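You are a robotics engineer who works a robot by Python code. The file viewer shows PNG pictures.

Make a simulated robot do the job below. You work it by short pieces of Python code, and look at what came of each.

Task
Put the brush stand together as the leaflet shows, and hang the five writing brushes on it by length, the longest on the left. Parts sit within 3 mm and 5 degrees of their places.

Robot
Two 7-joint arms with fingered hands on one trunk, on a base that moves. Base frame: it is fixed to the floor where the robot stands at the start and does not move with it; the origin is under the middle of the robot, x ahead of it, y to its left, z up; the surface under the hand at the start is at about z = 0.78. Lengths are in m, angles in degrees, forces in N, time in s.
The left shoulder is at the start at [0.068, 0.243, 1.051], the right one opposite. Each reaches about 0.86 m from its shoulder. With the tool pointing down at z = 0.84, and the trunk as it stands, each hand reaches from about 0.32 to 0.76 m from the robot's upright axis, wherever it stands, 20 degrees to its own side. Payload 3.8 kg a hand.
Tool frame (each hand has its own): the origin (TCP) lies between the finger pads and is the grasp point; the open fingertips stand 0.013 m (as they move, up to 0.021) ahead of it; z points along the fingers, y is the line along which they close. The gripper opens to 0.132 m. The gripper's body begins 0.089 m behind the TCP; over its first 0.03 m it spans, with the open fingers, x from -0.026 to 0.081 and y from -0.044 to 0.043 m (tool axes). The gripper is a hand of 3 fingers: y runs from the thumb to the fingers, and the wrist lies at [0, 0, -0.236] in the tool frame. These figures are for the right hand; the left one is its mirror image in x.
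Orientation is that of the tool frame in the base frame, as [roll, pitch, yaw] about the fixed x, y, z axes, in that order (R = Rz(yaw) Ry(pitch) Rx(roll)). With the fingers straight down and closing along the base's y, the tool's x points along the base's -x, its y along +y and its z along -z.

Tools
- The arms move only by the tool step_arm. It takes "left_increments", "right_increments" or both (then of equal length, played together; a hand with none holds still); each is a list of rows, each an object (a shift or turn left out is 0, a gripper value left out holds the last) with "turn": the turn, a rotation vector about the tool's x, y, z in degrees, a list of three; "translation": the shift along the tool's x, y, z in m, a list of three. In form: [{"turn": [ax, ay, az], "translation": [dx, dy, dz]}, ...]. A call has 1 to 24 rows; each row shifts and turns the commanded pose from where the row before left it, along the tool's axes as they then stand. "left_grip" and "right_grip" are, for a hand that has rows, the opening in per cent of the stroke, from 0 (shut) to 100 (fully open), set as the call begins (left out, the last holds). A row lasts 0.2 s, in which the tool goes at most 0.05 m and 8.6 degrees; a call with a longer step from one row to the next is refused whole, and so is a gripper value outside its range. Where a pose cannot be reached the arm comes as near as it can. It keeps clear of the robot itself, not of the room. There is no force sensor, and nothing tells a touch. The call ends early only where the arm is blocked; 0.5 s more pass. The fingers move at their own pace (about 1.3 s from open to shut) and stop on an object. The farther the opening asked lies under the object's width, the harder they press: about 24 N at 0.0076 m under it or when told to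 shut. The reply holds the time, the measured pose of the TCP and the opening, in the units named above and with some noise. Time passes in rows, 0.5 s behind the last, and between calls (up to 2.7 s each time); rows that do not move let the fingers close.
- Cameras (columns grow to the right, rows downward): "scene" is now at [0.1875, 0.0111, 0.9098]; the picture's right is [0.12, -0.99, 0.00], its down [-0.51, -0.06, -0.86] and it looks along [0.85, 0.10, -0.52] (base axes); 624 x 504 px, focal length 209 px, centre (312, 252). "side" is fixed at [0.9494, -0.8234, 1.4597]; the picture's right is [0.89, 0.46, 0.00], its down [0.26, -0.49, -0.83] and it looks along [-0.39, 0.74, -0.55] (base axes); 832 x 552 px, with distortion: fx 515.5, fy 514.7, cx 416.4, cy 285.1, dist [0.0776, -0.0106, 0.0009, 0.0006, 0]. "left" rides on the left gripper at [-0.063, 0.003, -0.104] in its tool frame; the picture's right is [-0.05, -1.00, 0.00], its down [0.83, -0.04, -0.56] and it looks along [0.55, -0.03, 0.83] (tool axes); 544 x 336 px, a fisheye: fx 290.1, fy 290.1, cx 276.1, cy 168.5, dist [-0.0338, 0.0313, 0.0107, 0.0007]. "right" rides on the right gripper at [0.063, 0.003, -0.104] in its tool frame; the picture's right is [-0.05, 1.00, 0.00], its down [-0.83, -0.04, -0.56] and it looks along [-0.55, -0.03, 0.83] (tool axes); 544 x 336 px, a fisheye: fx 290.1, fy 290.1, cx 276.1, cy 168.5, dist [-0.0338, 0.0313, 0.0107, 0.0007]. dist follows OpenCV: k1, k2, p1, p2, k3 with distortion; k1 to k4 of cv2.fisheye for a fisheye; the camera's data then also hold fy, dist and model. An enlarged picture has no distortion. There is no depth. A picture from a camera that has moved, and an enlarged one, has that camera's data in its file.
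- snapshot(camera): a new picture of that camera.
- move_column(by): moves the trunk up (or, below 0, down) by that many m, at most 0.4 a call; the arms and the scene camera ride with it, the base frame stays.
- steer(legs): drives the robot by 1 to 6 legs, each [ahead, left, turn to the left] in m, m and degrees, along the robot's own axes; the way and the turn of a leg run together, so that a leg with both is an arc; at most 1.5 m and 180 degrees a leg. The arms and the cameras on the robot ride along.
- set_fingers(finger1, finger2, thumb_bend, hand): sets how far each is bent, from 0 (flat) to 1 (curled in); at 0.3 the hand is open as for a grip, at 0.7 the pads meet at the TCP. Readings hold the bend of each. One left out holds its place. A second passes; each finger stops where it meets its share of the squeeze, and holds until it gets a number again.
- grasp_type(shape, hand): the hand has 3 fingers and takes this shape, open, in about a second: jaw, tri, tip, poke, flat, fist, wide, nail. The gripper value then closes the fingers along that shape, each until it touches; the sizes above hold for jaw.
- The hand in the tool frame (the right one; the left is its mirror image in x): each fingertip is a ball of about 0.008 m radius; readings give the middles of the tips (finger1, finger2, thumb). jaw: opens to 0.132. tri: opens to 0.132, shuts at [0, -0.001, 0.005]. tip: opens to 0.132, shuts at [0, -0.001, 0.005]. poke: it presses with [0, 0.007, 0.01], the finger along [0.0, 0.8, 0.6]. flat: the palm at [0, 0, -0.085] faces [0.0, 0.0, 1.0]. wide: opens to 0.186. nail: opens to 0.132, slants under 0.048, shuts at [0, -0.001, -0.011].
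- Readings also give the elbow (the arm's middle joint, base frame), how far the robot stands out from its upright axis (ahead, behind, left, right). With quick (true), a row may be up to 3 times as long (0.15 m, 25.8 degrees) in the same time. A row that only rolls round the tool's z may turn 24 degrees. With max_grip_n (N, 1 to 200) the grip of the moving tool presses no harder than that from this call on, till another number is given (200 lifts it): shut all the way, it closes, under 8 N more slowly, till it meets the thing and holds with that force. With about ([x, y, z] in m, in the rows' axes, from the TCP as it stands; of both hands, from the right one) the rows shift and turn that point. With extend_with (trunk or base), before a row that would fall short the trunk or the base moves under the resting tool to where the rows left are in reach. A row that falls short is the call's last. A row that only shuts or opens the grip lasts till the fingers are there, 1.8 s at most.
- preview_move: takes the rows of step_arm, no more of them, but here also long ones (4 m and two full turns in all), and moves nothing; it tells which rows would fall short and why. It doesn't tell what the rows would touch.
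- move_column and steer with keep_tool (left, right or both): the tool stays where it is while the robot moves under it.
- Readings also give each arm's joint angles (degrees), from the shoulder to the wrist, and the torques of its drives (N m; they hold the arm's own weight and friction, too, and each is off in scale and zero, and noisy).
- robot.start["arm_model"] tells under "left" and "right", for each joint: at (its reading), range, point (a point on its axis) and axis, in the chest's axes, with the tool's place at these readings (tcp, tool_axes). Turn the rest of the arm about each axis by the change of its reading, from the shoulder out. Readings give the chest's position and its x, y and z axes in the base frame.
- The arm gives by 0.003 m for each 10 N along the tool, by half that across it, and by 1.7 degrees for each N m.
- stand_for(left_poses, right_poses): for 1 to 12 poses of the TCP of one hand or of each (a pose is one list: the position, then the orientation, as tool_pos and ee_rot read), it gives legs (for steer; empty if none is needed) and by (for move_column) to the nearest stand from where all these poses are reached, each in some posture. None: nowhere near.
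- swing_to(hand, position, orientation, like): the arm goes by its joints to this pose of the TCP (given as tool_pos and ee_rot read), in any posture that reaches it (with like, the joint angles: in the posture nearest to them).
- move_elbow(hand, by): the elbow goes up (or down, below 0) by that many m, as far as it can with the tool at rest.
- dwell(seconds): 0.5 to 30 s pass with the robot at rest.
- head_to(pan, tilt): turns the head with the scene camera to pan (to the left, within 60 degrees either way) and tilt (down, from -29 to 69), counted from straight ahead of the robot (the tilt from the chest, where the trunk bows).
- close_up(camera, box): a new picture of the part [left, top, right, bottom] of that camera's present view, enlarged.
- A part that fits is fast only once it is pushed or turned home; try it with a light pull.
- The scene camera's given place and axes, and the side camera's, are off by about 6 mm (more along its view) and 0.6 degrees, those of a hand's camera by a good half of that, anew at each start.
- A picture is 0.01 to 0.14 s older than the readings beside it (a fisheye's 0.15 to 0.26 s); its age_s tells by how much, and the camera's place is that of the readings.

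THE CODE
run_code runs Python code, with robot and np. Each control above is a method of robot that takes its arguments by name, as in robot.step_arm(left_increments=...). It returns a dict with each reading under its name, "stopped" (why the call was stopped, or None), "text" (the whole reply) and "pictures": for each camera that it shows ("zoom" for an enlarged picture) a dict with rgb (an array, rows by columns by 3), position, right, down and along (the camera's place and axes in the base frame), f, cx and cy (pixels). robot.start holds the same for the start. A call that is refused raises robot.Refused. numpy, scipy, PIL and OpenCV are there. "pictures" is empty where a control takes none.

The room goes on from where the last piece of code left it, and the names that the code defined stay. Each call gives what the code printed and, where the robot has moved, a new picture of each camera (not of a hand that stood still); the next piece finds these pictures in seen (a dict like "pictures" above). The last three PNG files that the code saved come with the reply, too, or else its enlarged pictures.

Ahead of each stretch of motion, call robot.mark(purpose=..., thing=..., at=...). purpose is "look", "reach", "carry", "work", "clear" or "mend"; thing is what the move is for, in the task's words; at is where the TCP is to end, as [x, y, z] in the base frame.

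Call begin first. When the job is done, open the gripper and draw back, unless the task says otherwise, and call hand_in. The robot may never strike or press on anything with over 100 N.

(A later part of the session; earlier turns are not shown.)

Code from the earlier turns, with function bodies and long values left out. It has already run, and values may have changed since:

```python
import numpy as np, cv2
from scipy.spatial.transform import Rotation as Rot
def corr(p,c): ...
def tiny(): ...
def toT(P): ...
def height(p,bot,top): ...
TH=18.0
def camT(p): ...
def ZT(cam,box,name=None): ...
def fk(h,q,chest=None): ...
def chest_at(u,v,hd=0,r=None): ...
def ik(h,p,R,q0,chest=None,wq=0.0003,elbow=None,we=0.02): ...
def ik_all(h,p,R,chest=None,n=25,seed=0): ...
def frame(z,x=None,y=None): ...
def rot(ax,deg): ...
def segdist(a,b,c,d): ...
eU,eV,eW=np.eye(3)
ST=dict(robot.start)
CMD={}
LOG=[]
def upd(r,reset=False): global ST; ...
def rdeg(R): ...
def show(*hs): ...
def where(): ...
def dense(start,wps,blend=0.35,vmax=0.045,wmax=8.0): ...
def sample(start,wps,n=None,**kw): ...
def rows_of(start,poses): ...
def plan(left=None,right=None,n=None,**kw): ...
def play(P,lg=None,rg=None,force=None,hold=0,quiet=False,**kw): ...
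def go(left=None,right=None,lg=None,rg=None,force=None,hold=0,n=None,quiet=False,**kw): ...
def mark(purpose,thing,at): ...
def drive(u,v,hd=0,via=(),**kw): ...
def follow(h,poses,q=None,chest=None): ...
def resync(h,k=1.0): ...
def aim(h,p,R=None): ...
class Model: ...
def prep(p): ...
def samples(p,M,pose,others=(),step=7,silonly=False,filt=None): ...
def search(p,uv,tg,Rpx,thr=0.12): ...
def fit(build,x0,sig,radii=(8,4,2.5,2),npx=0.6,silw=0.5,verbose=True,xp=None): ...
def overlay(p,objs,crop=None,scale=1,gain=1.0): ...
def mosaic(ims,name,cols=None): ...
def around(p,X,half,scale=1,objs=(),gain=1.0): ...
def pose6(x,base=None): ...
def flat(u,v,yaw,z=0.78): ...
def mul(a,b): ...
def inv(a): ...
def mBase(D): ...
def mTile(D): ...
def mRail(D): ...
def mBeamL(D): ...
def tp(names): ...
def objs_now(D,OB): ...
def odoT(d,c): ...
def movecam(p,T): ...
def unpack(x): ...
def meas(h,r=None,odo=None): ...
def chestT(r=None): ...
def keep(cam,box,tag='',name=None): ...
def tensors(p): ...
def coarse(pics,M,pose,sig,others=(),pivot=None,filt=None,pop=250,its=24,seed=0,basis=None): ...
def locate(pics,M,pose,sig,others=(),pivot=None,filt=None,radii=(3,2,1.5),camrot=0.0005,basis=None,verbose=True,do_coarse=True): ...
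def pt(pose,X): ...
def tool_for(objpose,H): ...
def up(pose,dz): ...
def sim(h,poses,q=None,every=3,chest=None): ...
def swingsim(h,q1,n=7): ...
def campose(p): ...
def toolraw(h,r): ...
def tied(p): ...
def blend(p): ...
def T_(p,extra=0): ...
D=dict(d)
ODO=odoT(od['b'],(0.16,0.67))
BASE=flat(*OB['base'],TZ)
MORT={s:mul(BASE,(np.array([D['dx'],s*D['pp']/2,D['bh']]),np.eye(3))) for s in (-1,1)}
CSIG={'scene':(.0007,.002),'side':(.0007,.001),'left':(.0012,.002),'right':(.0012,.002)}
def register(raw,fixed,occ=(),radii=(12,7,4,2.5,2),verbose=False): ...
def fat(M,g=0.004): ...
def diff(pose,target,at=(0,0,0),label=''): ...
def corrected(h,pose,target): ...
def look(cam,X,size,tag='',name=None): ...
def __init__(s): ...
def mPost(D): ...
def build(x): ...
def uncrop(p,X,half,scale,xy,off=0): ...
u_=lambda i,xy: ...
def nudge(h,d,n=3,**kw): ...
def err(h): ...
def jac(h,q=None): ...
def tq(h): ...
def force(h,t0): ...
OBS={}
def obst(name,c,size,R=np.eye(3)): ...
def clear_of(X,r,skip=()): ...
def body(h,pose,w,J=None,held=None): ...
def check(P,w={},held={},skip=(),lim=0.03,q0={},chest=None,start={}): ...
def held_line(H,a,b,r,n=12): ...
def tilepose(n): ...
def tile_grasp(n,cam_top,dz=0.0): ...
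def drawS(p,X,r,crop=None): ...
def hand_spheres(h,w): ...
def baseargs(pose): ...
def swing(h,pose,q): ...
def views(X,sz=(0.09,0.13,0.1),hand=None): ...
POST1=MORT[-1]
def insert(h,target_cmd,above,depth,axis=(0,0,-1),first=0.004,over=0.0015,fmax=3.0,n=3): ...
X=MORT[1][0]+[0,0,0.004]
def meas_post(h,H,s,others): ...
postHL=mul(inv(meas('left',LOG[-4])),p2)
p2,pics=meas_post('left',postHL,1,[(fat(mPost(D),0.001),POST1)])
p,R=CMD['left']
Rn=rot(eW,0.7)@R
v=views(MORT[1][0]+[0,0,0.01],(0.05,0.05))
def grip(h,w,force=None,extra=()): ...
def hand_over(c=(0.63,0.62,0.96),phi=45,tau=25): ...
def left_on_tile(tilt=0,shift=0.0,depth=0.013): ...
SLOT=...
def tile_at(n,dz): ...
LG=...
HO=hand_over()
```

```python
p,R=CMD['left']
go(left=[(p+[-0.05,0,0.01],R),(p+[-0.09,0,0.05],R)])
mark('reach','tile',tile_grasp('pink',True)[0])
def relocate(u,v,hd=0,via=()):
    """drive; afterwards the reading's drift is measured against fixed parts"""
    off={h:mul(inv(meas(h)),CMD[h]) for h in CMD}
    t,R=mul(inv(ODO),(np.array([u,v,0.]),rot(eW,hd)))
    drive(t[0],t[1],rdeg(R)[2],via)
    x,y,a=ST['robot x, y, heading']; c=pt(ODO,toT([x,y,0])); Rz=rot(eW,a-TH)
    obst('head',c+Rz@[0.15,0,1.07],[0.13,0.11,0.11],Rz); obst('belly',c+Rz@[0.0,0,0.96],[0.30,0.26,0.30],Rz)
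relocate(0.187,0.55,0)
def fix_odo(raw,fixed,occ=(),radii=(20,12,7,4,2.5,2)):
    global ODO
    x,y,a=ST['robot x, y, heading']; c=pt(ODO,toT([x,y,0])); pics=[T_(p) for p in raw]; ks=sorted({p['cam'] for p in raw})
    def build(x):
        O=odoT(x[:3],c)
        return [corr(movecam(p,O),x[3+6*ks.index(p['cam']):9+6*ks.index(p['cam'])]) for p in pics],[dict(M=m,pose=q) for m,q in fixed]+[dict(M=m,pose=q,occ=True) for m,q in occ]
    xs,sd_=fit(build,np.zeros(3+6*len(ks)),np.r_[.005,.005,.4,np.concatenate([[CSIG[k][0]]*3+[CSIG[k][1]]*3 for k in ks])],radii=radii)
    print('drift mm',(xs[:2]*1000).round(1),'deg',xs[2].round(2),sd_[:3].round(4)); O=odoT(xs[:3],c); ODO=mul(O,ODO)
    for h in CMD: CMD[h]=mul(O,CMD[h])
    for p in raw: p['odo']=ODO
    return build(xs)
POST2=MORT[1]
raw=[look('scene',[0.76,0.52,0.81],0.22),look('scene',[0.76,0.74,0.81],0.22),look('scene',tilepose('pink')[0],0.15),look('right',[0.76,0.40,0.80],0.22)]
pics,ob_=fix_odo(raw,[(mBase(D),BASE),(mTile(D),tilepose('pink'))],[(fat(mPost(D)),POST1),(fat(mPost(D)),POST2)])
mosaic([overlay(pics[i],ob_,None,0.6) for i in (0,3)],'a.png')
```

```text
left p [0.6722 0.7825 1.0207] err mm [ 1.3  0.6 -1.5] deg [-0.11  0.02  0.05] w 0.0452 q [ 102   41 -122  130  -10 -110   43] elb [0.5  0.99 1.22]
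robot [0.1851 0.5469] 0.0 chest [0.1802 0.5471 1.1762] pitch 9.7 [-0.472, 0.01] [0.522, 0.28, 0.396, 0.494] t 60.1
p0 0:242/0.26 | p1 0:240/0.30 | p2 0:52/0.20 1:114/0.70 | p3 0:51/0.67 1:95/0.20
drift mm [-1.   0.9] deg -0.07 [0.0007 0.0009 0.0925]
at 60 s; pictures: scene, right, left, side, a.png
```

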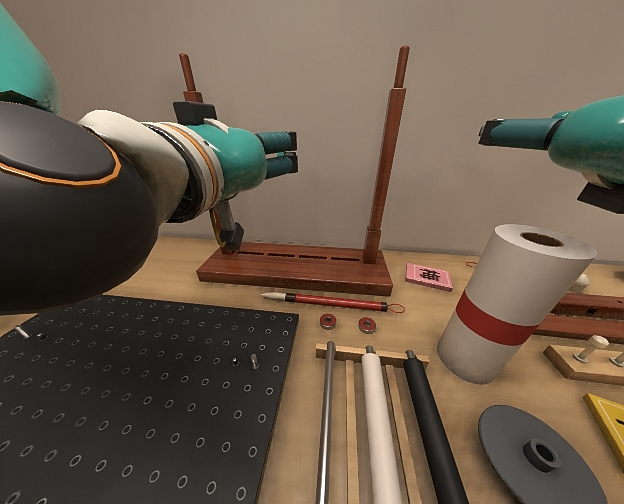

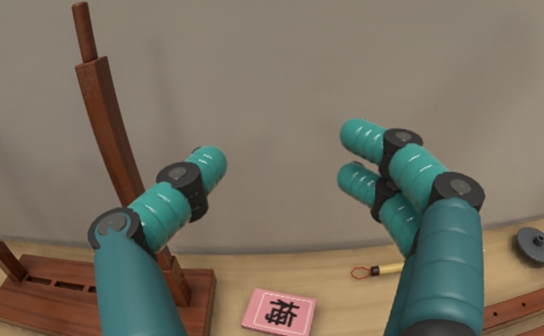

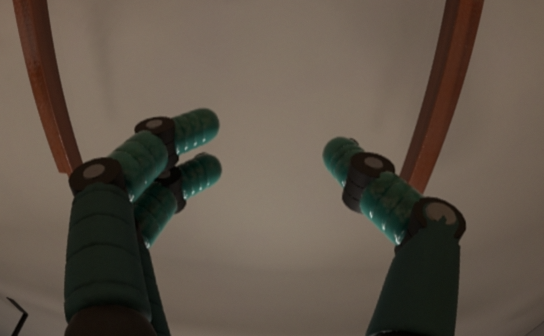

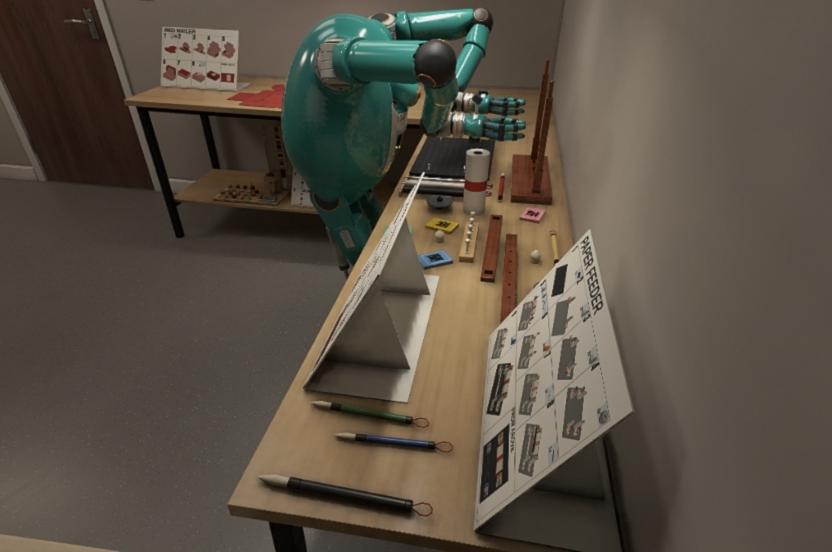

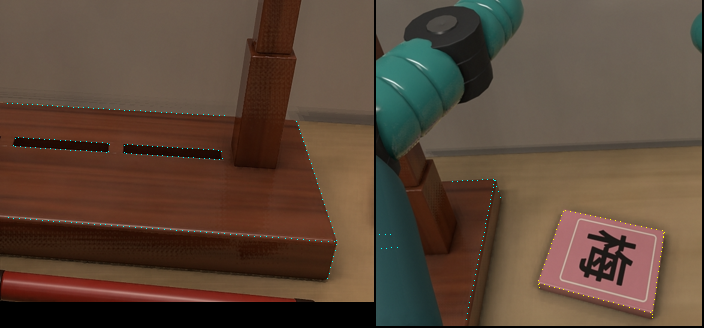

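```python
HO=hand_over((0.60,0.61,0.95),55,30)
def back(pose,d): return pose[0]-pose[1][:,2]*d,pose[1]
gp=tile_grasp('pink',True); RH=mul(inv(tilepose('pink')),gp)
lw=back(mul(HO,LG['pink']),0.07)
P=plan(right=[([0.735,0.36,0.97],gp[1]),(gp[0]+[0,0,0.04],gp[1])],left=[lw])
qs=check(P,{'right':0.08,'left':0.03})
rp=mul(HO,RH); ps=sample(gp,[up(gp,0.05),([0.68,0.44,1.02],Rot.from_matrix([gp[1],rp[1]]).mean().as_matrix()),rp])
check({'right':ps,'left':[lw]*len(ps)},{'right':0.055,'left':0.03},q0=qs)
for n in LG:
    th=mul(HO,LG[n]); ps=sample(th,[mul(tile_at(n,0.05),LG[n]),mul(tile_at(n,-0.012),LG[n])])
    q0=ik('left',*th,qs['left'])[0]; print(n,q0.round())
    check({'left':[th]+ps},{'left':0.03},q0={'left':q0})
```

```text
left 23 rows; ik err 0.0 q end [  97.   37.  -70.   59.  123. -110.   98.] J5 -6.0 123.0 J6 -115.0 -110.0 J7 44.0 98.0 {'head': (19, 2)}
right 23 rows; ik err 0.0 q end [  77.   39.  -65.   65.   77.  -84. -124.] J5 -15.0 82.0 J6 -107.0 -84.0 J7 -140.0 -118.0 {}
  arms apart -28 9
right 23 rows; ik err 0.0 q end [  95.   51. -105.  133.   -2.  -44. -172.] J5 -2.0 76.0 J6 -85.0 -44.0 J7 -172.0 -124.0 {'table': (20, 0), 'roll': (23, 16), 'roll2': (25, 7), 'post1': (21, 7)}
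left 23 rows; ik err 0.0 q end [  97.   37.  -70.   59.  123. -110.   98.] J5 123.0 123.0 J6 -110.0 -110.0 J7 98.0 98.0 {}
pink [  90.   40.  -71.   73.  122. -101.  104.]
left 11 rows; ik err 0.0 q end [ 93.  32. -89.  58.  83. -89.  47.] J5 83.0 122.0 J6 -106.0 -89.0 J7 47.0 104.0 {'post2': (24, 9)}
blue [ 83.  54. -64.  96. 115. -80. 112.]
left 11 rows; ik err 0.0 q end [ 88.  34. -77.  61.  88. -81.  45.] J5 88.0 115.0 J6 -90.0 -80.0 J7 45.0 112.0 {}
yellow [ 77.  61. -60. 108. 108. -69. 117.]
left 11 rows; ik err 0.0 q end [ 86.  31. -71.  59.  91. -75.  44.] J5 91.0 108.0 J6 -81.0 -69.0 J7 44.0 117.0 {}
green [ 47.  62. -34. 129.  77. -58. 132.]
left 11 rows; ik err 0.0 q end [ 71.  26. -48.  57.  91. -69.  32.] J5 77.0 92.0 J6 -72.0 -58.0 J7 32.0 132.0 {'post1': (26, 9), 'post2': (29, 8)}
at 60 s; pictures: none, as the robot has not moved
```

```python
HOp=hand_over((0.63,0.64,0.97),35,12)
lw=back(mul(HOp,LG['pink']),0.06)
P=plan(right=[([0.735,0.36,0.97],gp[1]),(gp[0]+[0,0,0.04],gp[1])],left=[lw])
qs=check(P,{'right':0.08,'left':0.03}); sim('left',P['left'],every=5)
rp=mul(HOp,RH); ps=sample(gp,[up(gp,0.05),([0.68,0.42,1.04],Rot.from_matrix([gp[1],rp[1]]).mean().as_matrix()),(rp[0]+[-0.0,-0.08,0.01],rp[1]),rp])
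check({'right':ps,'left':[lw]*len(ps)},{'right':0.055,'left':0.03},q0=qs)
```

```text
left 20 rows; ik err 74.8 q end [ 138.  -16.  147.   62. -130. -101.   24.] J5 -139.0 -5.0 J6 -115.0 -90.0 J7 -27.0 44.0 {'head': (-20, 10), 'belly': (-44, 11)}
right 20 rows; ik err 0.0 q end [  77.   39.  -65.   65.   77.  -84. -124.] J5 -15.0 83.0 J6 -107.0 -84.0 J7 -140.0 -118.0 {}
  arms apart -19 9
l [0.692 0.661 1.023] [ 102.   41. -118.  130.   -6. -112.   44.] 0.0 0.0 elb [0.53 0.87 1.22]
l [0.682 0.652 1.032] [  47.    6.  -41.  117.  -47. -115.  -22.] 0.0 0.0 elb [0.42 0.77 0.93]
l [0.673 0.643 1.041] [  54.  -23.  -10.   96.  -69. -115.  -22.] 25.4 4.3 elb [0.4  0.62 0.97]
l [0.663 0.633 1.05 ] [ 141.  -23.  147.   63. -139.  -90.   14.] 20.9 2.9 elb [0.42 0.54 1.29]
l [0.657 0.627 1.057] [ 138.  -16.  147.   62. -130. -101.   24.] 0.0 0.0 elb [0.44 0.57 1.3 ]
right 23 rows; ik err 0.0 q end [  89.   33. -105.  127.  -18.  -80. -159.] J5 -23.0 76.0 J6 -93.0 -77.0 J7 -159.0 -121.0 {'table': (20, 0), 'roll': (18, 17), 'roll2': (21, 16), 'head': (-11, 22)}
left 23 rows; ik err 0.0 q end [ 138.  -16.  146.   62. -129. -102.   24.] J5 -130.0 -129.0 J6 -102.0 -102.0 J7 24.0 24.0 {}
at 60 s; pictures: none, as the robot has not moved
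```

```python
def hand_over(c,phi,tau,rho=0):
    zr=rot(eW,phi)@rot(eV,tau)@eU; t=rot(eW,phi)@rot(eV,tau)@eW
    return np.array(c,float),frame(-zr,t)@rot(eW,rho)
LG['pink']=left_on_tile(-11,-0.010)
HOp=hand_over((0.62,0.63,0.95),50,28,22)
lw=back(mul(HOp,LG['pink']),0.06)
P=plan(right=[([0.735,0.36,0.97],gp[1]),(gp[0]+[0,0,0.04],gp[1])],left=[lw])
qs=check(P,{'right':0.08,'left':0.03}); sim('left',P['left'],every=5)
rp=mul(HOp,RH); ps=sample(gp,[up(gp,0.05),([0.68,0.44,1.02],Rot.from_matrix([gp[1],rp[1]]).mean().as_matrix()),rp])
check({'right':ps,'left':[lw]*len(ps)},{'right':0.055,'left':0.03},q0=qs)
n='pink'; th=mul(HOp,LG[n]); ps=sample(th,[mul(tile_at(n,0.05),LG[n]),mul(tile_at(n,-0.012),LG[n])])
check({'left':[th]+ps},{'left':0.03},q0=qs)
```

```text
left 24 rows; ik err 0.0 q end [ 72.  56. -40.  97. 107. -92. 109.] J5 -7.0 107.0 J6 -115.0 -92.0 J7 44.0 109.0 {'head': (18, 2)}
right 24 rows; ik err 0.0 q end [  77.   39.  -65.   65.   77.  -84. -124.] J5 -15.0 82.0 J6 -107.0 -84.0 J7 -140.0 -118.0 {}
  arms apart 43 8
l [0.691 0.662 1.022] [ 101.   41. -119.  131.   -7. -111.   44.] 0.0 0.0 elb [0.53 0.87 1.22]
l [0.679 0.664 1.025] [ 104.   38.  -98.  126.   34. -115.   65.] 0.0 0.0 elb [0.54 0.85 1.23]
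l [0.667 0.665 1.027] [  98.   41.  -76.  115.   61. -114.   77.] 0.0 0.0 elb [0.53 0.87 1.22]
l [0.654 0.667 1.03 ] [  91.   45.  -59.  103.   81. -109.   89.] 0.0 0.0 elb [0.52 0.9  1.2 ]
l [0.642 0.668 1.032] [  80.   52.  -46.   97.   99. -100.  102.] 0.0 0.0 elb [0.5  0.95 1.16]
l [0.635 0.669 1.033] [ 72.  56. -40.  97. 107. -92. 109.] 0.0 0.0 elb [0.47 0.98 1.14]
right 25 rows; ik err 0.0 q end [ 108.   41. -118.  128.   -9.  -51. -172.] J5 -9.0 76.0 J6 -89.0 -51.0 J7 -172.0 -124.0 {'table': (20, 0), 'roll2': (25, 8), 'post1': (16, 7)}
left 25 rows; ik err 0.0 q end [ 72.  56. -40.  97. 107. -92. 109.] J5 107.0 107.0 J6 -92.0 -92.0 J7 109.0 109.0 {}
left 12 rows; ik err 0.0 q end [ 83.  35. -69.  62.  73. -93.  44.] J5 73.0 101.0 J6 -101.0 -87.0 J7 44.0 111.0 {'post2': (21, 10)}
at 60 s; pictures: none, as the robot has not moved
```

```python
import itertools
res_=[]
qr0=np.array([100,45,-115,125,-10,-65,-155.]); ql0=np.array([80,52,-55,97,100,-90,100.])
for c,phi,tau,rho in itertools.product([(0.63,0.60,0.95),(0.65,0.62,0.93)],(30,42),(20,35),(-15,0,12)):
    H=hand_over(c,phi,tau,rho); rp=mul(H,RH); lp=back(mul(H,LG['pink']),0.05)
    qr,er,_,Jr=ik('right',*rp,qr0); ql,el,_,Jl=ik('left',*lp,ql0)
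    cr=clear_of(*body('right',rp,0.055,Jr)); cl=clear_of(*body('left',lp,0.03,Jl))
    print(c,phi,tau,rho,qr.round().astype(int),ql.round().astype(int),round((er+el)*1e3),min(cr,key=cr.get),round(min(cr.values())*1e3),min(cl,key=cl.get),round(min(cl.values())*1e3))
```

```text
(0.63, 0.6, 0.95) 30 20 -15 [  90   36 -105  131   -8  -83 -143] [ 114    8 -114   25  139 -115   60] 1 head -16 post1 -8
(0.63, 0.6, 0.95) 30 20 0 [  95   35 -110  131   -8  -83 -153] [  97   29  -61   61  104 -113   85] 0 head -13 post1 34
(0.63, 0.6, 0.95) 30 20 12 [  99   33 -114  131   -7  -83 -160] [  91   40  -57   78  106 -103   91] 0 head -11 post1 72
(0.63, 0.6, 0.95) 30 35 -15 [ 102   38 -103  131   17  -73 -145] [ 113    9 -134   25  164 -115   49] 28 head 5 wall -14
(0.63, 0.6, 0.95) 30 35 0 [ 107   37 -108  131   17  -71 -155] [ 103   22  -81   32  125 -115   63] 0 head 7 wall 12
(0.63, 0.6, 0.95) 30 35 12 [ 111   36 -112  131   17  -69 -162] [  89   34  -54   58  111 -110   79] 0 head 8 wall 42
(0.63, 0.6, 0.95) 42 20 -15 [  92   44 -109  131  -16  -64 -143] [ 111   12 -104   26  134 -115   73] 0 head 32 post1 5
(0.63, 0.6, 0.95) 42 20 0 [  97   43 -114  131  -17  -65 -153] [  95   32  -60   65  106 -110   97] 0 head 35 post1 47
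(0.63, 0.6, 0.95) 42 20 12 [ 100   42 -118  131  -18  -66 -160] [ 89  44 -56  83 106 -99 103] 0 head 38 post1 85
(0.63, 0.6, 0.95) 42 35 -15 [ 105   45 -108  131   11  -55 -148] [ 111   13 -128   23  164 -115   60] 20 head 38 wall -18
(0.63, 0.6, 0.95) 42 35 0 [ 110   43 -114  131    8  -54 -157] [  92   29  -57   46  110 -115   83] 0 head 41 wall 22
(0.63, 0.6, 0.95) 42 35 12 [ 114   42 -118  131    6  -53 -163] [  84   41  -52   69  114 -103   92] 0 head 43 post2 45
(0.65, 0.62, 0.93) 30 20 -15 [  89   32 -105  124   -9  -79 -143] [ 112    4 -132   16  152 -115   52] 5 head 3 post1 1
(0.65, 0.62, 0.93) 30 20 0 [  94   31 -110  124   -8  -79 -152] [  96   29  -63   56  101 -113   79] 0 head 5 post1 44
(0.65, 0.62, 0.93) 30 20 12 [  98   30 -114  124   -7  -79 -160] [  89   40  -57   74  104 -103   85] 0 head 6 post2 79
(0.65, 0.62, 0.93) 30 35 -15 [ 100   34 -103  124   16  -70 -146] [ 110    9 -137   21  164 -115   46] 35 head 25 wall -34
(0.65, 0.62, 0.93) 30 35 0 [ 105   33 -108  124   16  -68 -156] [ 106   15 -114   16  150 -115   48] 3 head 27 wall -8
(0.65, 0.62, 0.93) 30 35 12 [ 109   32 -112  124   16  -66 -163] [  88   33  -55   50  109 -111   71] 0 head 28 wall 22
(0.65, 0.62, 0.93) 42 20 -15 [  91   40 -108  124  -17  -61 -142] [ 110    8 -127   15  152 -115   62] 4 head 38 wall 11
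(0.65, 0.62, 0.93) 42 20 0 [  95   39 -113  124  -18  -62 -151] [  94   32  -61   60  103 -110   91] 0 head 41 wall 57
(0.65, 0.62, 0.93) 42 20 12 [  99   38 -117  123  -18  -63 -159] [ 87  44 -56  79 104 -99  97] 0 roll 39 post2 80
(0.65, 0.62, 0.93) 42 35 -15 [ 103   40 -108  124   10  -53 -149] [ 108   13 -131   19  164 -115   56] 29 head 51 wall -38
(0.65, 0.62, 0.93) 42 35 0 [ 107   39 -113  124    8  -52 -157] [  94   26  -63   35  111 -115   73] 0 head 54 wall 2
(0.65, 0.62, 0.93) 42 35 12 [ 111   37 -118  124    6  -51 -163] [  84   40  -53   62  111 -104   85] 0 head 56 post2 20
at 60 s; pictures: none, as the robot has not moved
```

```python
HOp=hand_over((0.63,0.64,0.95),42,15,12)
lw=back(mul(HOp,LG['pink']),0.06)
P=plan(right=[([0.735,0.36,0.97],gp[1]),(gp[0]+[0,0,0.035],gp[1])],left=[([0.68,0.70,1.02],Rot.from_matrix([CMD['left'][1],lw[1]]).mean().as_matrix()),lw])
qs=check(P,{'right':0.08,'left':0.03})
pv=robot.preview_move(left_increments=rows_of(CMD['left'],P['left'][:24]),right_increments=rows_of(CMD['right'],P['right'][:24])); print(pv['text'][:200])
if 'every row is in reach' in pv['text']:
    play(P,lg=0.032,rg=0.078,hold=0)
    pk_=[look('right',tilepose('pink')[0],0.13)]
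    mosaic([overlay(T_(pk_[0]),[dict(M=mTile(D),pose=tilepose('pink'))],None,0.8)],'a.png')
```

```text
left 21 rows; ik err 0.0 q end [  85.   47.  -49.   89.  100. -105.  105.] J5 -7.0 100.0 J6 -115.0 -105.0 J7 44.0 105.0 {'head': (23, 2)}
right 21 rows; ik err 0.0 q end [  77.   38.  -65.   64.   77.  -84. -124.] J5 -15.0 82.0 J6 -107.0 -84.0 J7 -140.0 -118.0 {}
every row is in reach
left fingertips at the last pose, as now bent (base frame): [[0.436, 0.836, 1.027], [0.415, 0.847, 1.027], [0.396, 0.79, 1.044]]
right fingertips at the last pose, as now bent (b
left p [0.6468 0.6522 1.0388] err mm [-0.3  0.8 -2.4] deg [-0.02  0.12  0.12] w 0.0318 q [ 98  54 -71  89 113 -90 100] elb [0.5  0.93 1.24]
right p [0.7645 0.3742 0.8278] err mm [3.6 2.9 0.2] deg [0.05 0.19 0.29] w 0.0767 q [  77   37  -64   62   76  -84 -126] elb [0.52 0.21 1.1 ]
at 65 s; pictures: scene, right, left, side, a.png
```

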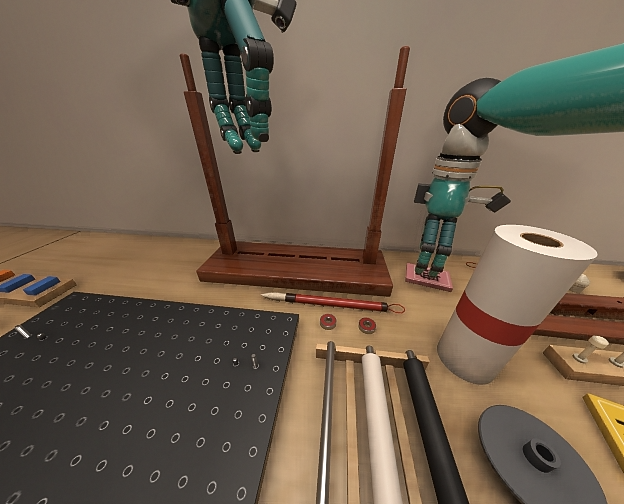

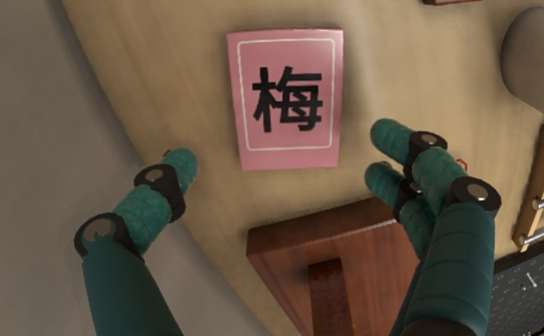

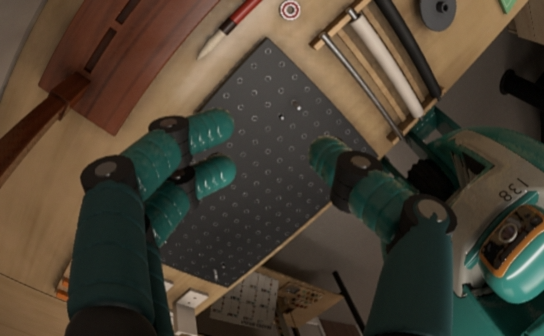

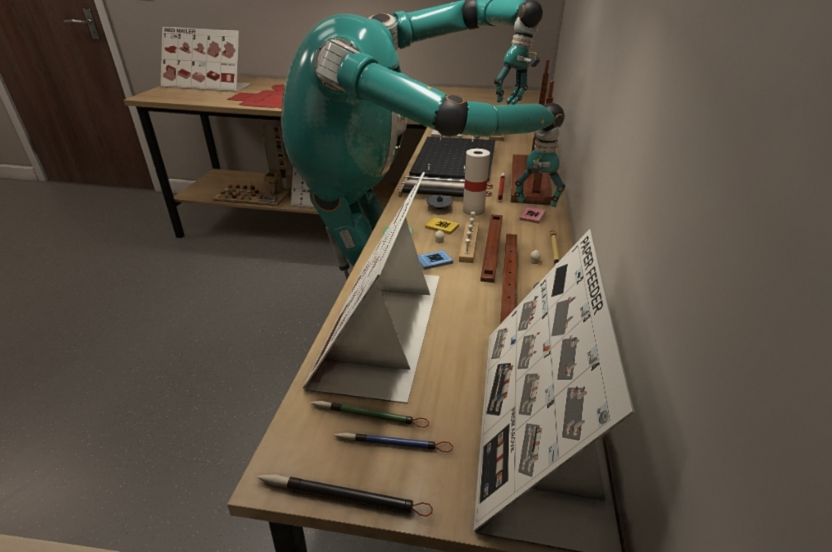

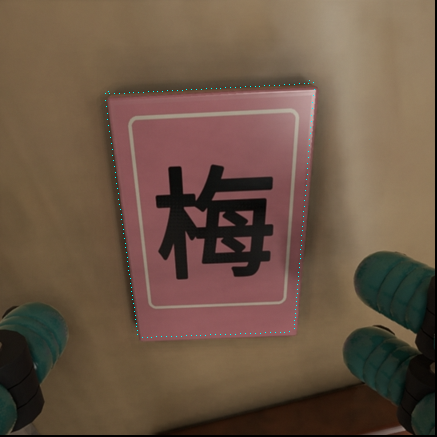

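```python
tpk=locate([T_(pk_[0])],mTile(D),tilepose('pink'),[.002,.002,1e-5,1e-5,1e-5,.01],do_coarse=False,radii=(6,4,2.5,2)); diff(tpk,tilepose('pink'))
gp=mul(tpk,RH); gp[0][2]=0.7945; t0=tq('right')
go(right=[(gp[0]-0.0006*err('right')*[1,1,0],gp[1],0.4)],rg=0.070,hold=1); print(force('right',t0),(gp[0]-meas('right')[0])*1000, ST['right_fingertips'])
a=look('scene',tpk[0],0.1); b_=look('side',tpk[0],0.1)
mosaic([around(T_(a),tpk[0],(200,120),1.2,[],1.4),around(T_(b_),tpk[0],(100,60),2.4,[],1.4)],'a.png')
```

```text
p0 0:145/0.42
  sd mm [0.1  0.12 0.01] deg [0.   0.   0.13]
 off mm [-1.57 -0.62  0.  ] deg [0.   0.   0.15]
right p [0.7606 0.3704 0.7948] err mm [ 2.1 -0.9  0.3] deg [0.05 0.19 0.15] w 0.0688 q [  75   36  -66   60   76  -80 -126] elb [0.52 0.21 1.08]
[-0.3  0.2  0. ] [ 0.0957  2.6112 -0.3   ] [[0.012, 0.0427, 0.0057], [-0.0112, 0.0425, 0.0051], [0.0003, -0.044, 0.0043]]
at 66 s; pictures: scene, right, side, a.png
```

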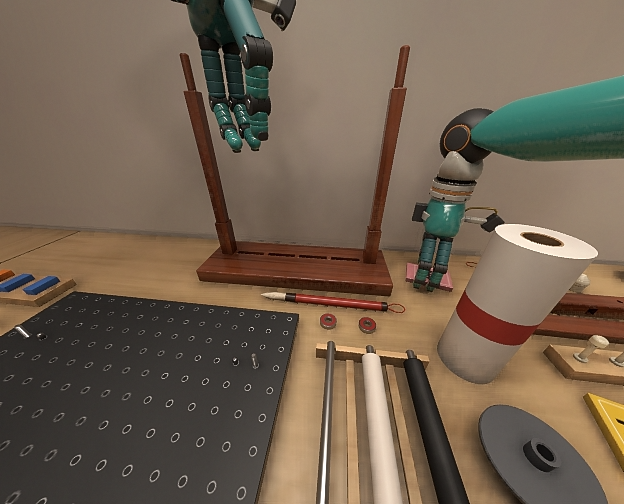

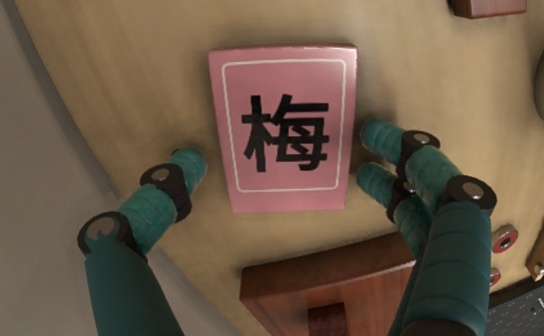

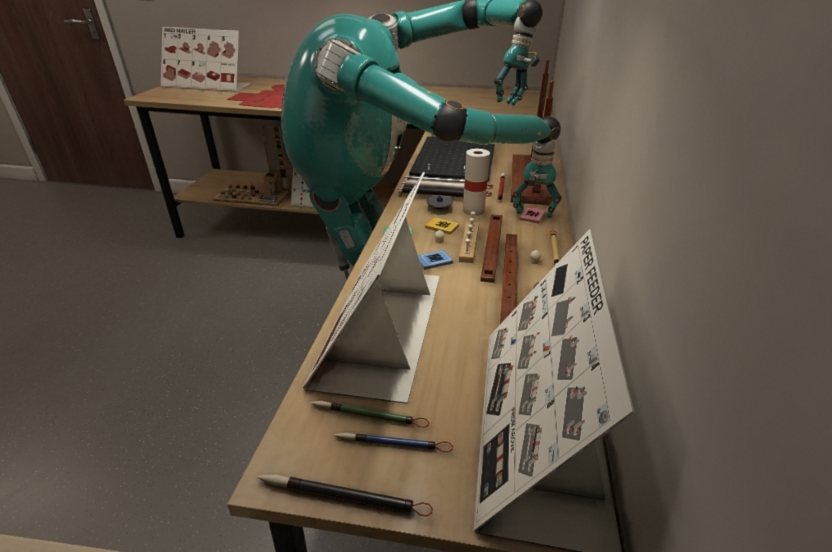

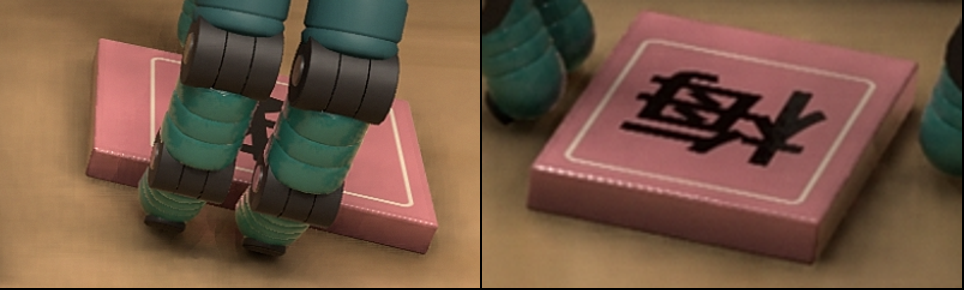

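```python
nudge('right',[0,0,-0.0008],1,quiet=True)
grip('right',0.0,force=18,extra=[0,0]); print(force('right',t0),ST['right_fingertips'])
mark('carry','tile',mul(HOp,RH)[0])
nudge('right',[0,0,0.03],4)
def tile_in(h,H,cams_,sig=(.002,.002,.002,.03,.03,.03),verbose=True):
    T=mul(meas(h),H); raw=[look(c,T[0],0.13) for c in cams_]; pics=[T_(p) for p in raw]
    T2=locate(pics,mTileF(D),T,sig,radii=(4,2.5,2),camrot=0.002,verbose=verbose); return T2,pics
def mTileF(D): return Model().box([0,0,D['tt']/2],[D['th'],D['tw'],D['tt']],bev=0.0006)
H0=inv(RH); T2,pics=tile_in('right',H0,['right','scene','side']); HR=mul(inv(meas('right')),T2); print(HR[0],rdeg(HR[1]@H0[1].T))
mosaic([around(pics[0],T2[0],(260,260),0.55,[dict(M=mTileF(D),pose=T2)],1.2),around(pics[2],T2[0],(100,60),2.4,[dict(M=mTileF(D),pose=T2)],1.4)],'a.png')
```

```text
right p [0.7598 0.3708 0.7944] err mm [ 1.2 -0.5  0.7] deg [0.08 0.29 0.15] w 0.0527 q [  75   36  -66   60   76  -80 -126] elb [0.51 0.21 1.09]
[ 0.3 -0.2  0.1] [[0.0122, 0.0358, 0.0052], [-0.0121, 0.035, 0.0053], [0.0001, -0.0345, 0.0045]]
right p [0.7588 0.3703 0.8248] err mm [ 0.2 -0.9  1.1] deg [0.05 0.19 0.15] w 0.0528 q [  76   38  -65   64   77  -84 -124] elb [0.51 0.2  1.1 ]
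p0 0:145/0.28 | p1 0:115/0.71 | p2 0:64/0.65
  sd mm [0.25 0.23 0.2 ] deg [0.21 0.21 0.13]
[0.0112 0.001  0.0139] [ 0.8431 -1.5791  0.3357]
at 69 s; pictures: scene, right, side, a.png
```

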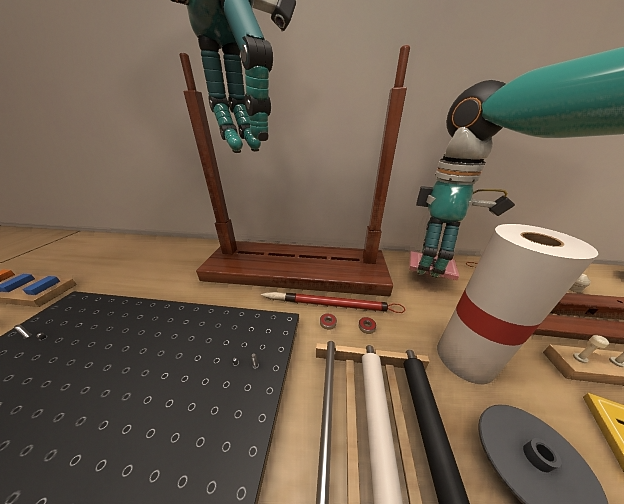

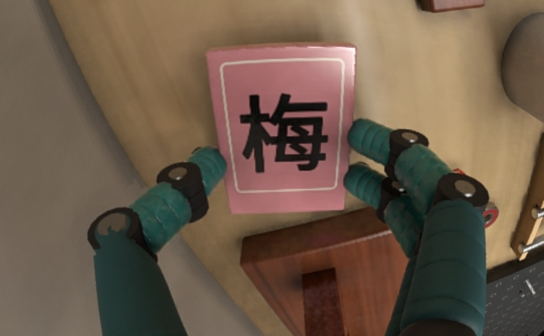

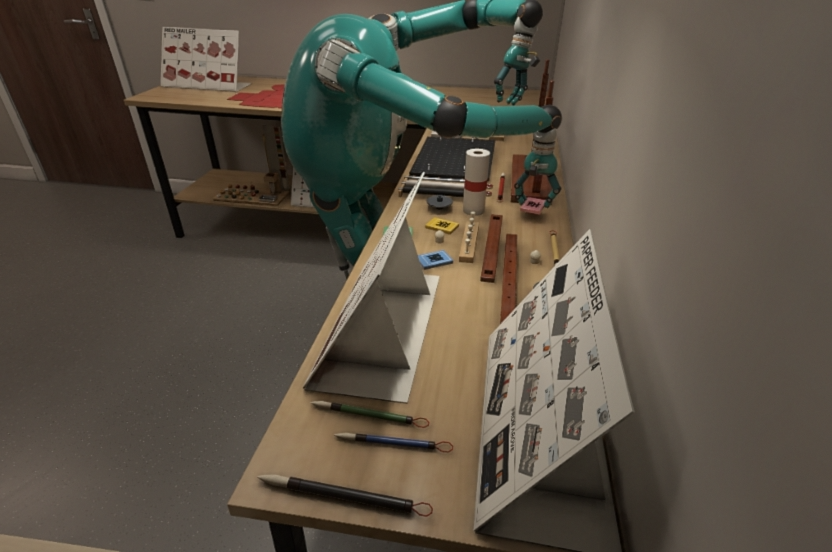

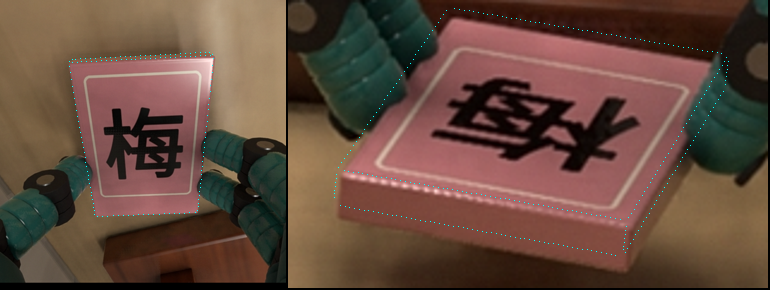

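```python
HR=(np.array([0.0112,0.001,0.0148]),H0[1])
def heldtile(H): 
    X=np.array([[a,b,0.0045] for a in (-0.035,0,0.035) for b in (-0.024,0.024)])@H[1].T+H[0]; return np.c_[X,np.full(6,0.008)]
rp=tool_for(HOp,HR); p,R=CMD['right']
mid=Rot.from_matrix([R,rp[1]]).mean([0.6,0.4]).as_matrix()
P=plan(right=[(p+[-0.01,0,0.04],R),([0.675,0.43,1.0],mid),(rp[0]+[0.01,-0.07,0.0],rp[1]),(rp[0],rp[1],0.7)])
check(P,held={'right':heldtile(HR)})
```

```text
right 25 rows; ik err 0.0 q end [  98.   34. -116.  126.  -21.  -71. -159.] J5 -27.0 78.0 J6 -99.0 -68.0 J7 -159.0 -113.0 {'roll': (11, 14), 'roll2': (19, 13), 'head': (10, 15)}
  arms apart 36 24
at 69 s; pictures: none, as the robot has not moved
```

```python
def Rmix(A,B,s): return Rot.from_rotvec(Rot.from_matrix(B@A.T).as_rotvec()*s).as_matrix()@A
P=plan(right=[(p+[-0.01,0,0.04],R),([0.675,0.42,0.99],Rmix(R,rp[1],0.35)),([0.665,0.55,0.985],Rmix(R,rp[1],0.75)),(rp[0],rp[1],0.9)])
check(P,held={'right':heldtile(HR)})
play(P,hold=1)
def tile_in(h,H,cams_,sig=(.0015,.0015,.0015,.02,.02,.02),verbose=True,camrot=0.0008):
    T=mul(meas(h),H); raw=[look(c,T[0],0.14) for c in cams_]; pics=[T_(p) for p in raw]
    T2=locate(pics,mTileF(D),T,sig,radii=(5,3,2),camrot=camrot,verbose=verbose); diff(T2,T); return T2,pics
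T2,pics=tile_in('right',HR,['right','scene','side','left'])
mosaic([overlay(p,[dict(M=mTileF(D),pose=T2)],None,260/p['rgb'].shape[0],1.3) for p in pics],'a.png')
```

```text
right 23 rows; ik err 0.0 q end [  97.   35. -115.  126.  -21.  -70. -161.] J5 -21.0 78.0 J6 -95.0 -70.0 J7 -161.0 -119.0 {'roll': (20, 6), 'roll2': (14, 6), 'head': (7, 19)}
  arms apart 26 19
right p [0.6164 0.6275 0.9446] err mm [-1.7 -0.   1.6] deg [ 0.02 -0.    0.29] w 0.0528 q [ 100   34 -117  126  -21  -72 -158] elb [0.54 0.26 1.19]
p0 0:129/0.28 | p1 0:95/0.91 | p2 0:69/0.39 | p3 0:48/0.27
  sd mm [0.12 0.12 0.11] deg [0.14 0.16 0.18]
 off mm [-3.12  0.27  0.14] deg [ 0.77  0.88 -0.37]
at 74 s; pictures: scene, right, side, a.png
```

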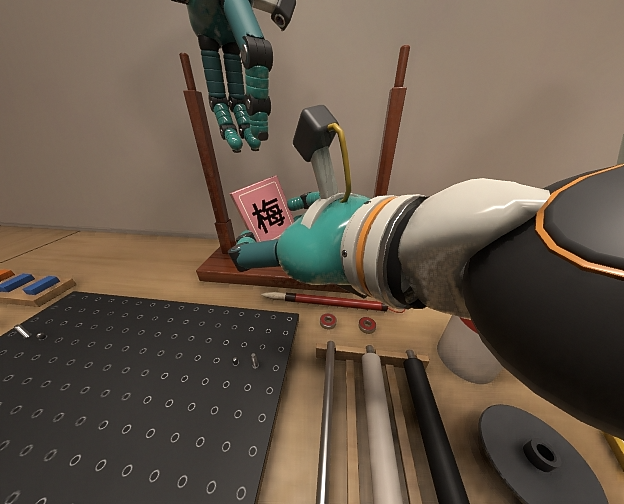

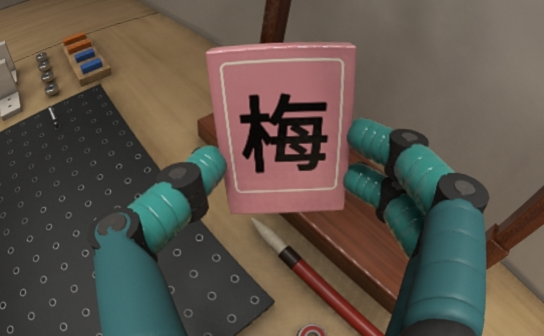

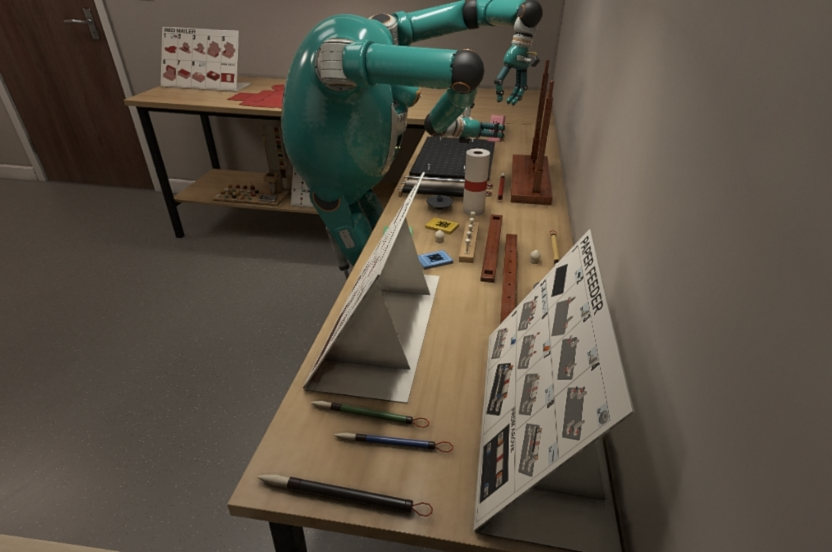

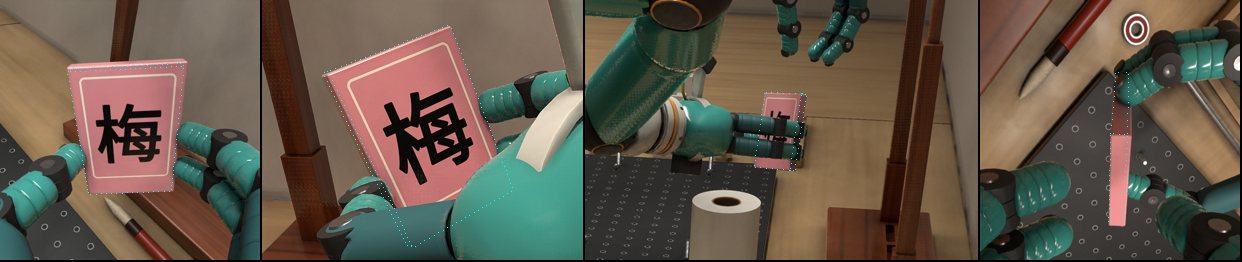

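```python
T=mul(meas('right'),HR); T=(pt(T,[-0.001,0,0]),T[1])
lp=mul(T,LG['pink']); mark('reach','tile',lp[0]); tl0=tq('left')
go(left=[(lp[0]-0.0005*err('left'),lp[1],0.5)],hold=1); diff(meas('left'),lp)
tr0=tq('right'); tl0=tq('left')
grip('left',0.0,force=22,extra=[0,0]); print(force('left',tl0),force('right',tr0),ST['left_fingertips'])
a=look('right',pt(T,[0.02,0,0]),0.12); b_=look('left',pt(T,[0.02,0,0]),0.08)
mosaic([overlay(T_(p),[],None,0.6,1.2) for p in (a,b_)],'a.png')
```

```text
left p [0.6332 0.6405 0.9827] err mm [-1.5  1.  -2.3] deg [ 0.03  0.18 -0.17] w 0.0318 q [ 94  52 -74  94 110 -84 103] elb [0.51 0.93 1.22]
 off mm [ 1.25 -0.22  1.2 ] deg [0.12 0.19 0.13]
left p [0.6332 0.6404 0.9825] err mm [-1.4  0.8 -2.5] deg [ 0.1   0.11 -0.17] w 0.0059 q [ 94  52 -74  94 110 -84 103] elb [0.51 0.93 1.22]
[-0.5 -0.6  0.4] [ 0.5 -0.2 -0.9] [[-0.0118, 0.011, 0.0049], [0.0116, 0.0091, 0.0043], [-0.0003, -0.0113, 0.0028]]
at 78 s; pictures: scene, left, side, a.png
```

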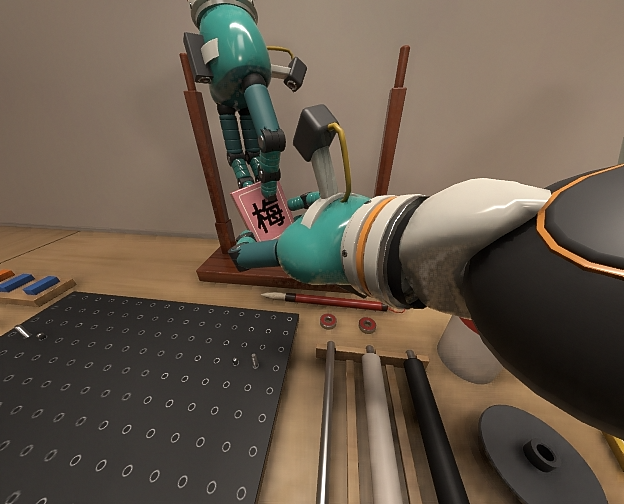

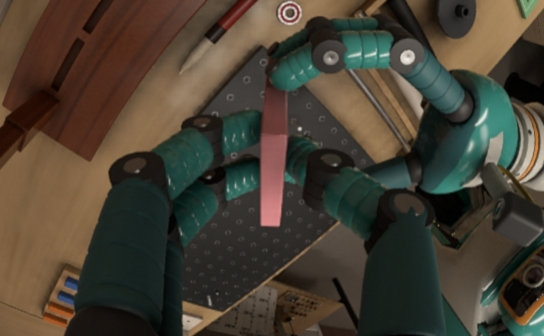

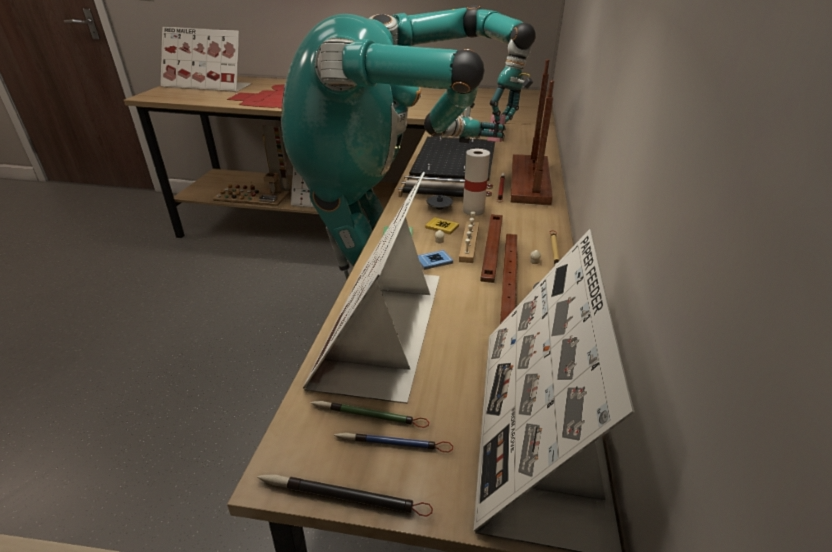

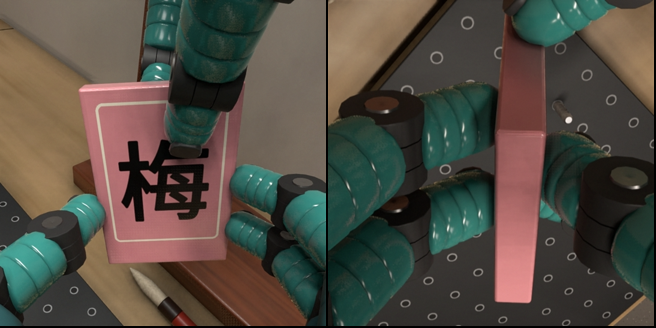

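```python
HL=mul(inv(meas('left')),T)
def both(Pl,Pr,dl=0,dr=0):
    a=[CMD['left']]*dl+list(Pl); b=[CMD['right']]*dr+list(Pr); n=max(len(a),len(b))
    return {'left':a+[a[-1]]*(n-len(a)),'right':b+[b[-1]]*(n-len(b))}
def tile_grasp(n,cam_top,off=-0.012):
    t=tilepose(n); x=t[1][:,0]*(1 if cam_top else -1); return pt(t,[off,0,0.0145]),frame(-eW,x)
def to_slot(n,HL,dz=0.008):
    hv=tool_for(tile_at(n,dz),HL); p,R=CMD['left']; nrm=-mul(meas('left'),HL)[1][:,2]
    return sample(CMD['left'],[(p+nrm*0.04,R,0.6),(hv[0]+[-0.005,0,0.04],hv[1],0.7),(hv[0],hv[1],0.3)])
gb=tile_grasp('blue',False,-0.004); p,R=CMD['right']; Rm=frame(-eW,-eV)
Pr=sample(CMD['right'],[([0.63,0.53,1.0],Rmix(R,Rm,0.45)),([0.58,0.30,1.03],Rm),(gb[0]+[0.015,0.03,0.12],gb[1]),up(gb,0.035)])
P=both(to_slot('pink',HL),Pr,0,2)
qs=check(P,{'right':0.075},held={'left':heldtile(HL)})
check({'right':[gb]},{'right':0.07},q0=qs); print(fk('right',qs['right'])[2])
```

```text
left 31 rows; ik err 0.0 q end [ 93.  37. -86.  63.  88. -85.  45.] J5 88.0 109.0 J6 -91.0 -84.0 J7 45.0 101.0 {'base': (5, 13), 'post2': (6, 11)}
right 31 rows; ik err 0.0 q end [  52.  104.  -75.  111.   93.  -53. -102.] J5 -21.0 99.0 J6 -99.0 -53.0 J7 -158.0 -100.0 {'roll': (19, 13), 'roll2': (20, 14), 'leaf1': (13, 30), 'head': (-14, 6)}
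  arms apart 8 0
right 1 rows; ik err 0.0 q end [  50.  100.  -77.  108.   90.  -50. -101.] J5 90.0 90.0 J6 -50.0 -50.0 J7 -101.0 -101.0 {'table': (0, 0), 'leaf1': (25, 0)}
[[ 0.2142  0.3087  1.1769]
 [ 0.266  -0.004   1.2428]
 [ 0.5006  0.0507  1.0656]]
at 78 s; pictures: none, as the robot has not moved
```

```python
def worst(h,ps,name,w=None,held=None,q0=None):
    fl=follow(h,ps,q0); o=[]
    for pose,f in zip(ps,fl):
        X,r=body(h,pose,w or ST[h+'_gripper_width'],f[3],held); c,hh,R=OBS[name]; q=np.abs((X-c)@R)-hh; d=np.linalg.norm(np.maximum(q,0),axis=1)+np.minimum(q.max(1),0)-r; i=d.argmin(); o.append((round(d[i]*1000),tuple(((X[i]-pose[0])@pose[1]).round(2))))
    return o
print(worst('left',P['left'][6:15],'post2',held=heldtile(HL)))
def to_slot(n,HL,dz=0.008,dv=0.0):
    hv=tool_for(tile_at(n,dz),HL); p,R=CMD['left']; nrm=-mul(meas('left'),HL)[1][:,2]
    return sample(CMD['left'],[(p+nrm*0.035,Rmix(R,hv[1],0.15),0.6),(hv[0]+[-0.045,dv,0.045],hv[1],0.8),(hv[0]+[0,0,0.02],hv[1],0.5),(hv[0],hv[1],0.3)])
Pr=sample(CMD['right'],[([0.665,0.57,0.99],Rmix(R,Rm,0.3)),([0.64,0.42,1.04],Rmix(R,Rm,0.7)),([0.57,0.27,1.03],Rm),(gb[0]+[0.015,0.03,0.12],gb[1]),up(gb,0.035)])
P=both(to_slot('pink',HL,dv=-0.012),Pr,0,4)
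qs=check(P,{'right':0.075},held={'left':heldtile(HL)})
```

```text
[(33, (np.float64(0.01), np.float64(0.05), np.float64(-0.05))), (32, (np.float64(0.01), np.float64(0.05), np.float64(-0.05))), (24, (np.float64(0.03), np.float64(-0.0), np.float64(0.0))), (12, (np.float64(0.03), np.float64(-0.0), np.float64(0.0))), (7, (np.float64(0.03), np.float64(-0.0), np.float64(0.0))), (6, (np.float64(0.02), np.float64(-0.0), np.float64(0.07))), (6, (np.float64(0.02), np.float64(-0.0), np.float64(0.07))), (6, (np.float64(0.02), np.float64(-0.0), np.float64(0.07))), (6, (np.float64(0.02), np.float64(-0.0), np.float64(0.07)))]
left 33 rows; ik err 0.0 q end [ 93.  37. -86.  63.  88. -85.  45.] J5 88.0 109.0 J6 -90.0 -85.0 J7 45.0 99.0 {'base': (5, 12), 'post2': (6, 11)}
right 33 rows; ik err 0.0 q end [  63.  104.  -88.  111.   93.  -52. -102.] J5 -21.0 102.0 J6 -92.0 -52.0 J7 -158.0 -100.0 {'leaf1': (13, 32), 'head': (5, 5)}
  arms apart 7 0
at 78 s; pictures: none, as the robot has not moved
```

```python
grip('right',0.075)
mark('carry','tile',tool_for(tile_at('pink',-0.012),HL)[0])
play(P,hold=1)
def meas_tile(n,HL,fixed=(),show_=True):
    T=mul(meas('left'),HL); X=SLOT[n][0]+[0,0,0.01]
    raw=[look('scene',SLOT[n][0]+[0,0,0.03],0.14),look('side',SLOT[n][0]+[0,0,0.04],0.13),look('left',SLOT[n][0]+[0,0,0.03],0.12)]
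    occ=[(fat(mPost(D),0.002),POST1),(fat(mPost(D),0.002),POST2)]+[(fat(mTileF(D),0.001),q) for q in fixed]
    pics=register(raw,[(mBase(D),BASE)],[(fat(mTileF(D)),T)]+occ)
    T2=locate(pics,mTileF(D),T,[.002,.002,.002,.03,.03,.02],others=occ,radii=(4,2.5,2),camrot=0.0001)
    tg=tile_at(n,0); print('lower edge u,v,z mm',((pt(T2,[-D['th']/2,0,D['tt']/2])-SLOT[n][0])*1000).round(2),'turn u,v,z',rdeg(T2[1]@tg[1].T).round(2))
    ob_=[dict(M=mTileF(D),pose=T2),dict(M=mBase(D),pose=BASE)]
    if show_: mosaic([around(pics[0],X,(150,65),1.8,ob_,1.5),around(pics[1],X,(30,39),3,ob_,1.5),around(pics[2],X,(90,180),0.65,ob_,1.5)],'a.png')
    return T2,pics
T2,pics=meas_tile('pink',HL)
```

```text
right p [0.6164 0.6276 0.945 ] err mm [-1.7  0.1  2. ] deg [ 0.02 -0.    0.19] w 0.0734 q [ 100   34 -117  126  -21  -72 -158] elb [0.54 0.26 1.19]
left p [0.7654 0.7237 0.8839] err mm [-0.8 -0.  -1.1] deg [-0.29 -0.14  0.08] w 0.0055 q [ 92  38 -84  64  87 -86  45] elb [0.53 0.86 1.18]
right p [0.4999 0.0489 0.8296] err mm [-0.7 -1.7  0.3] deg [ 0.08  0.05 -0.25] w 0.0738 q [  59  104  -83  111   94  -52 -102] elb [ 0.27 -0.01  1.25]
p0 0:145/0.53 | p1 0:55/0.96 | p2 0:63/0.36
  sd mm [0.1  0.12 0.16] deg [0.17 0.11 0.2 ]
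lower edge u,v,z mm [-2.67 -0.28  4.25] turn u,v,z [-1.27  1.86  2.66]
at 87 s; pictures: scene, right, left, side, a.png
```

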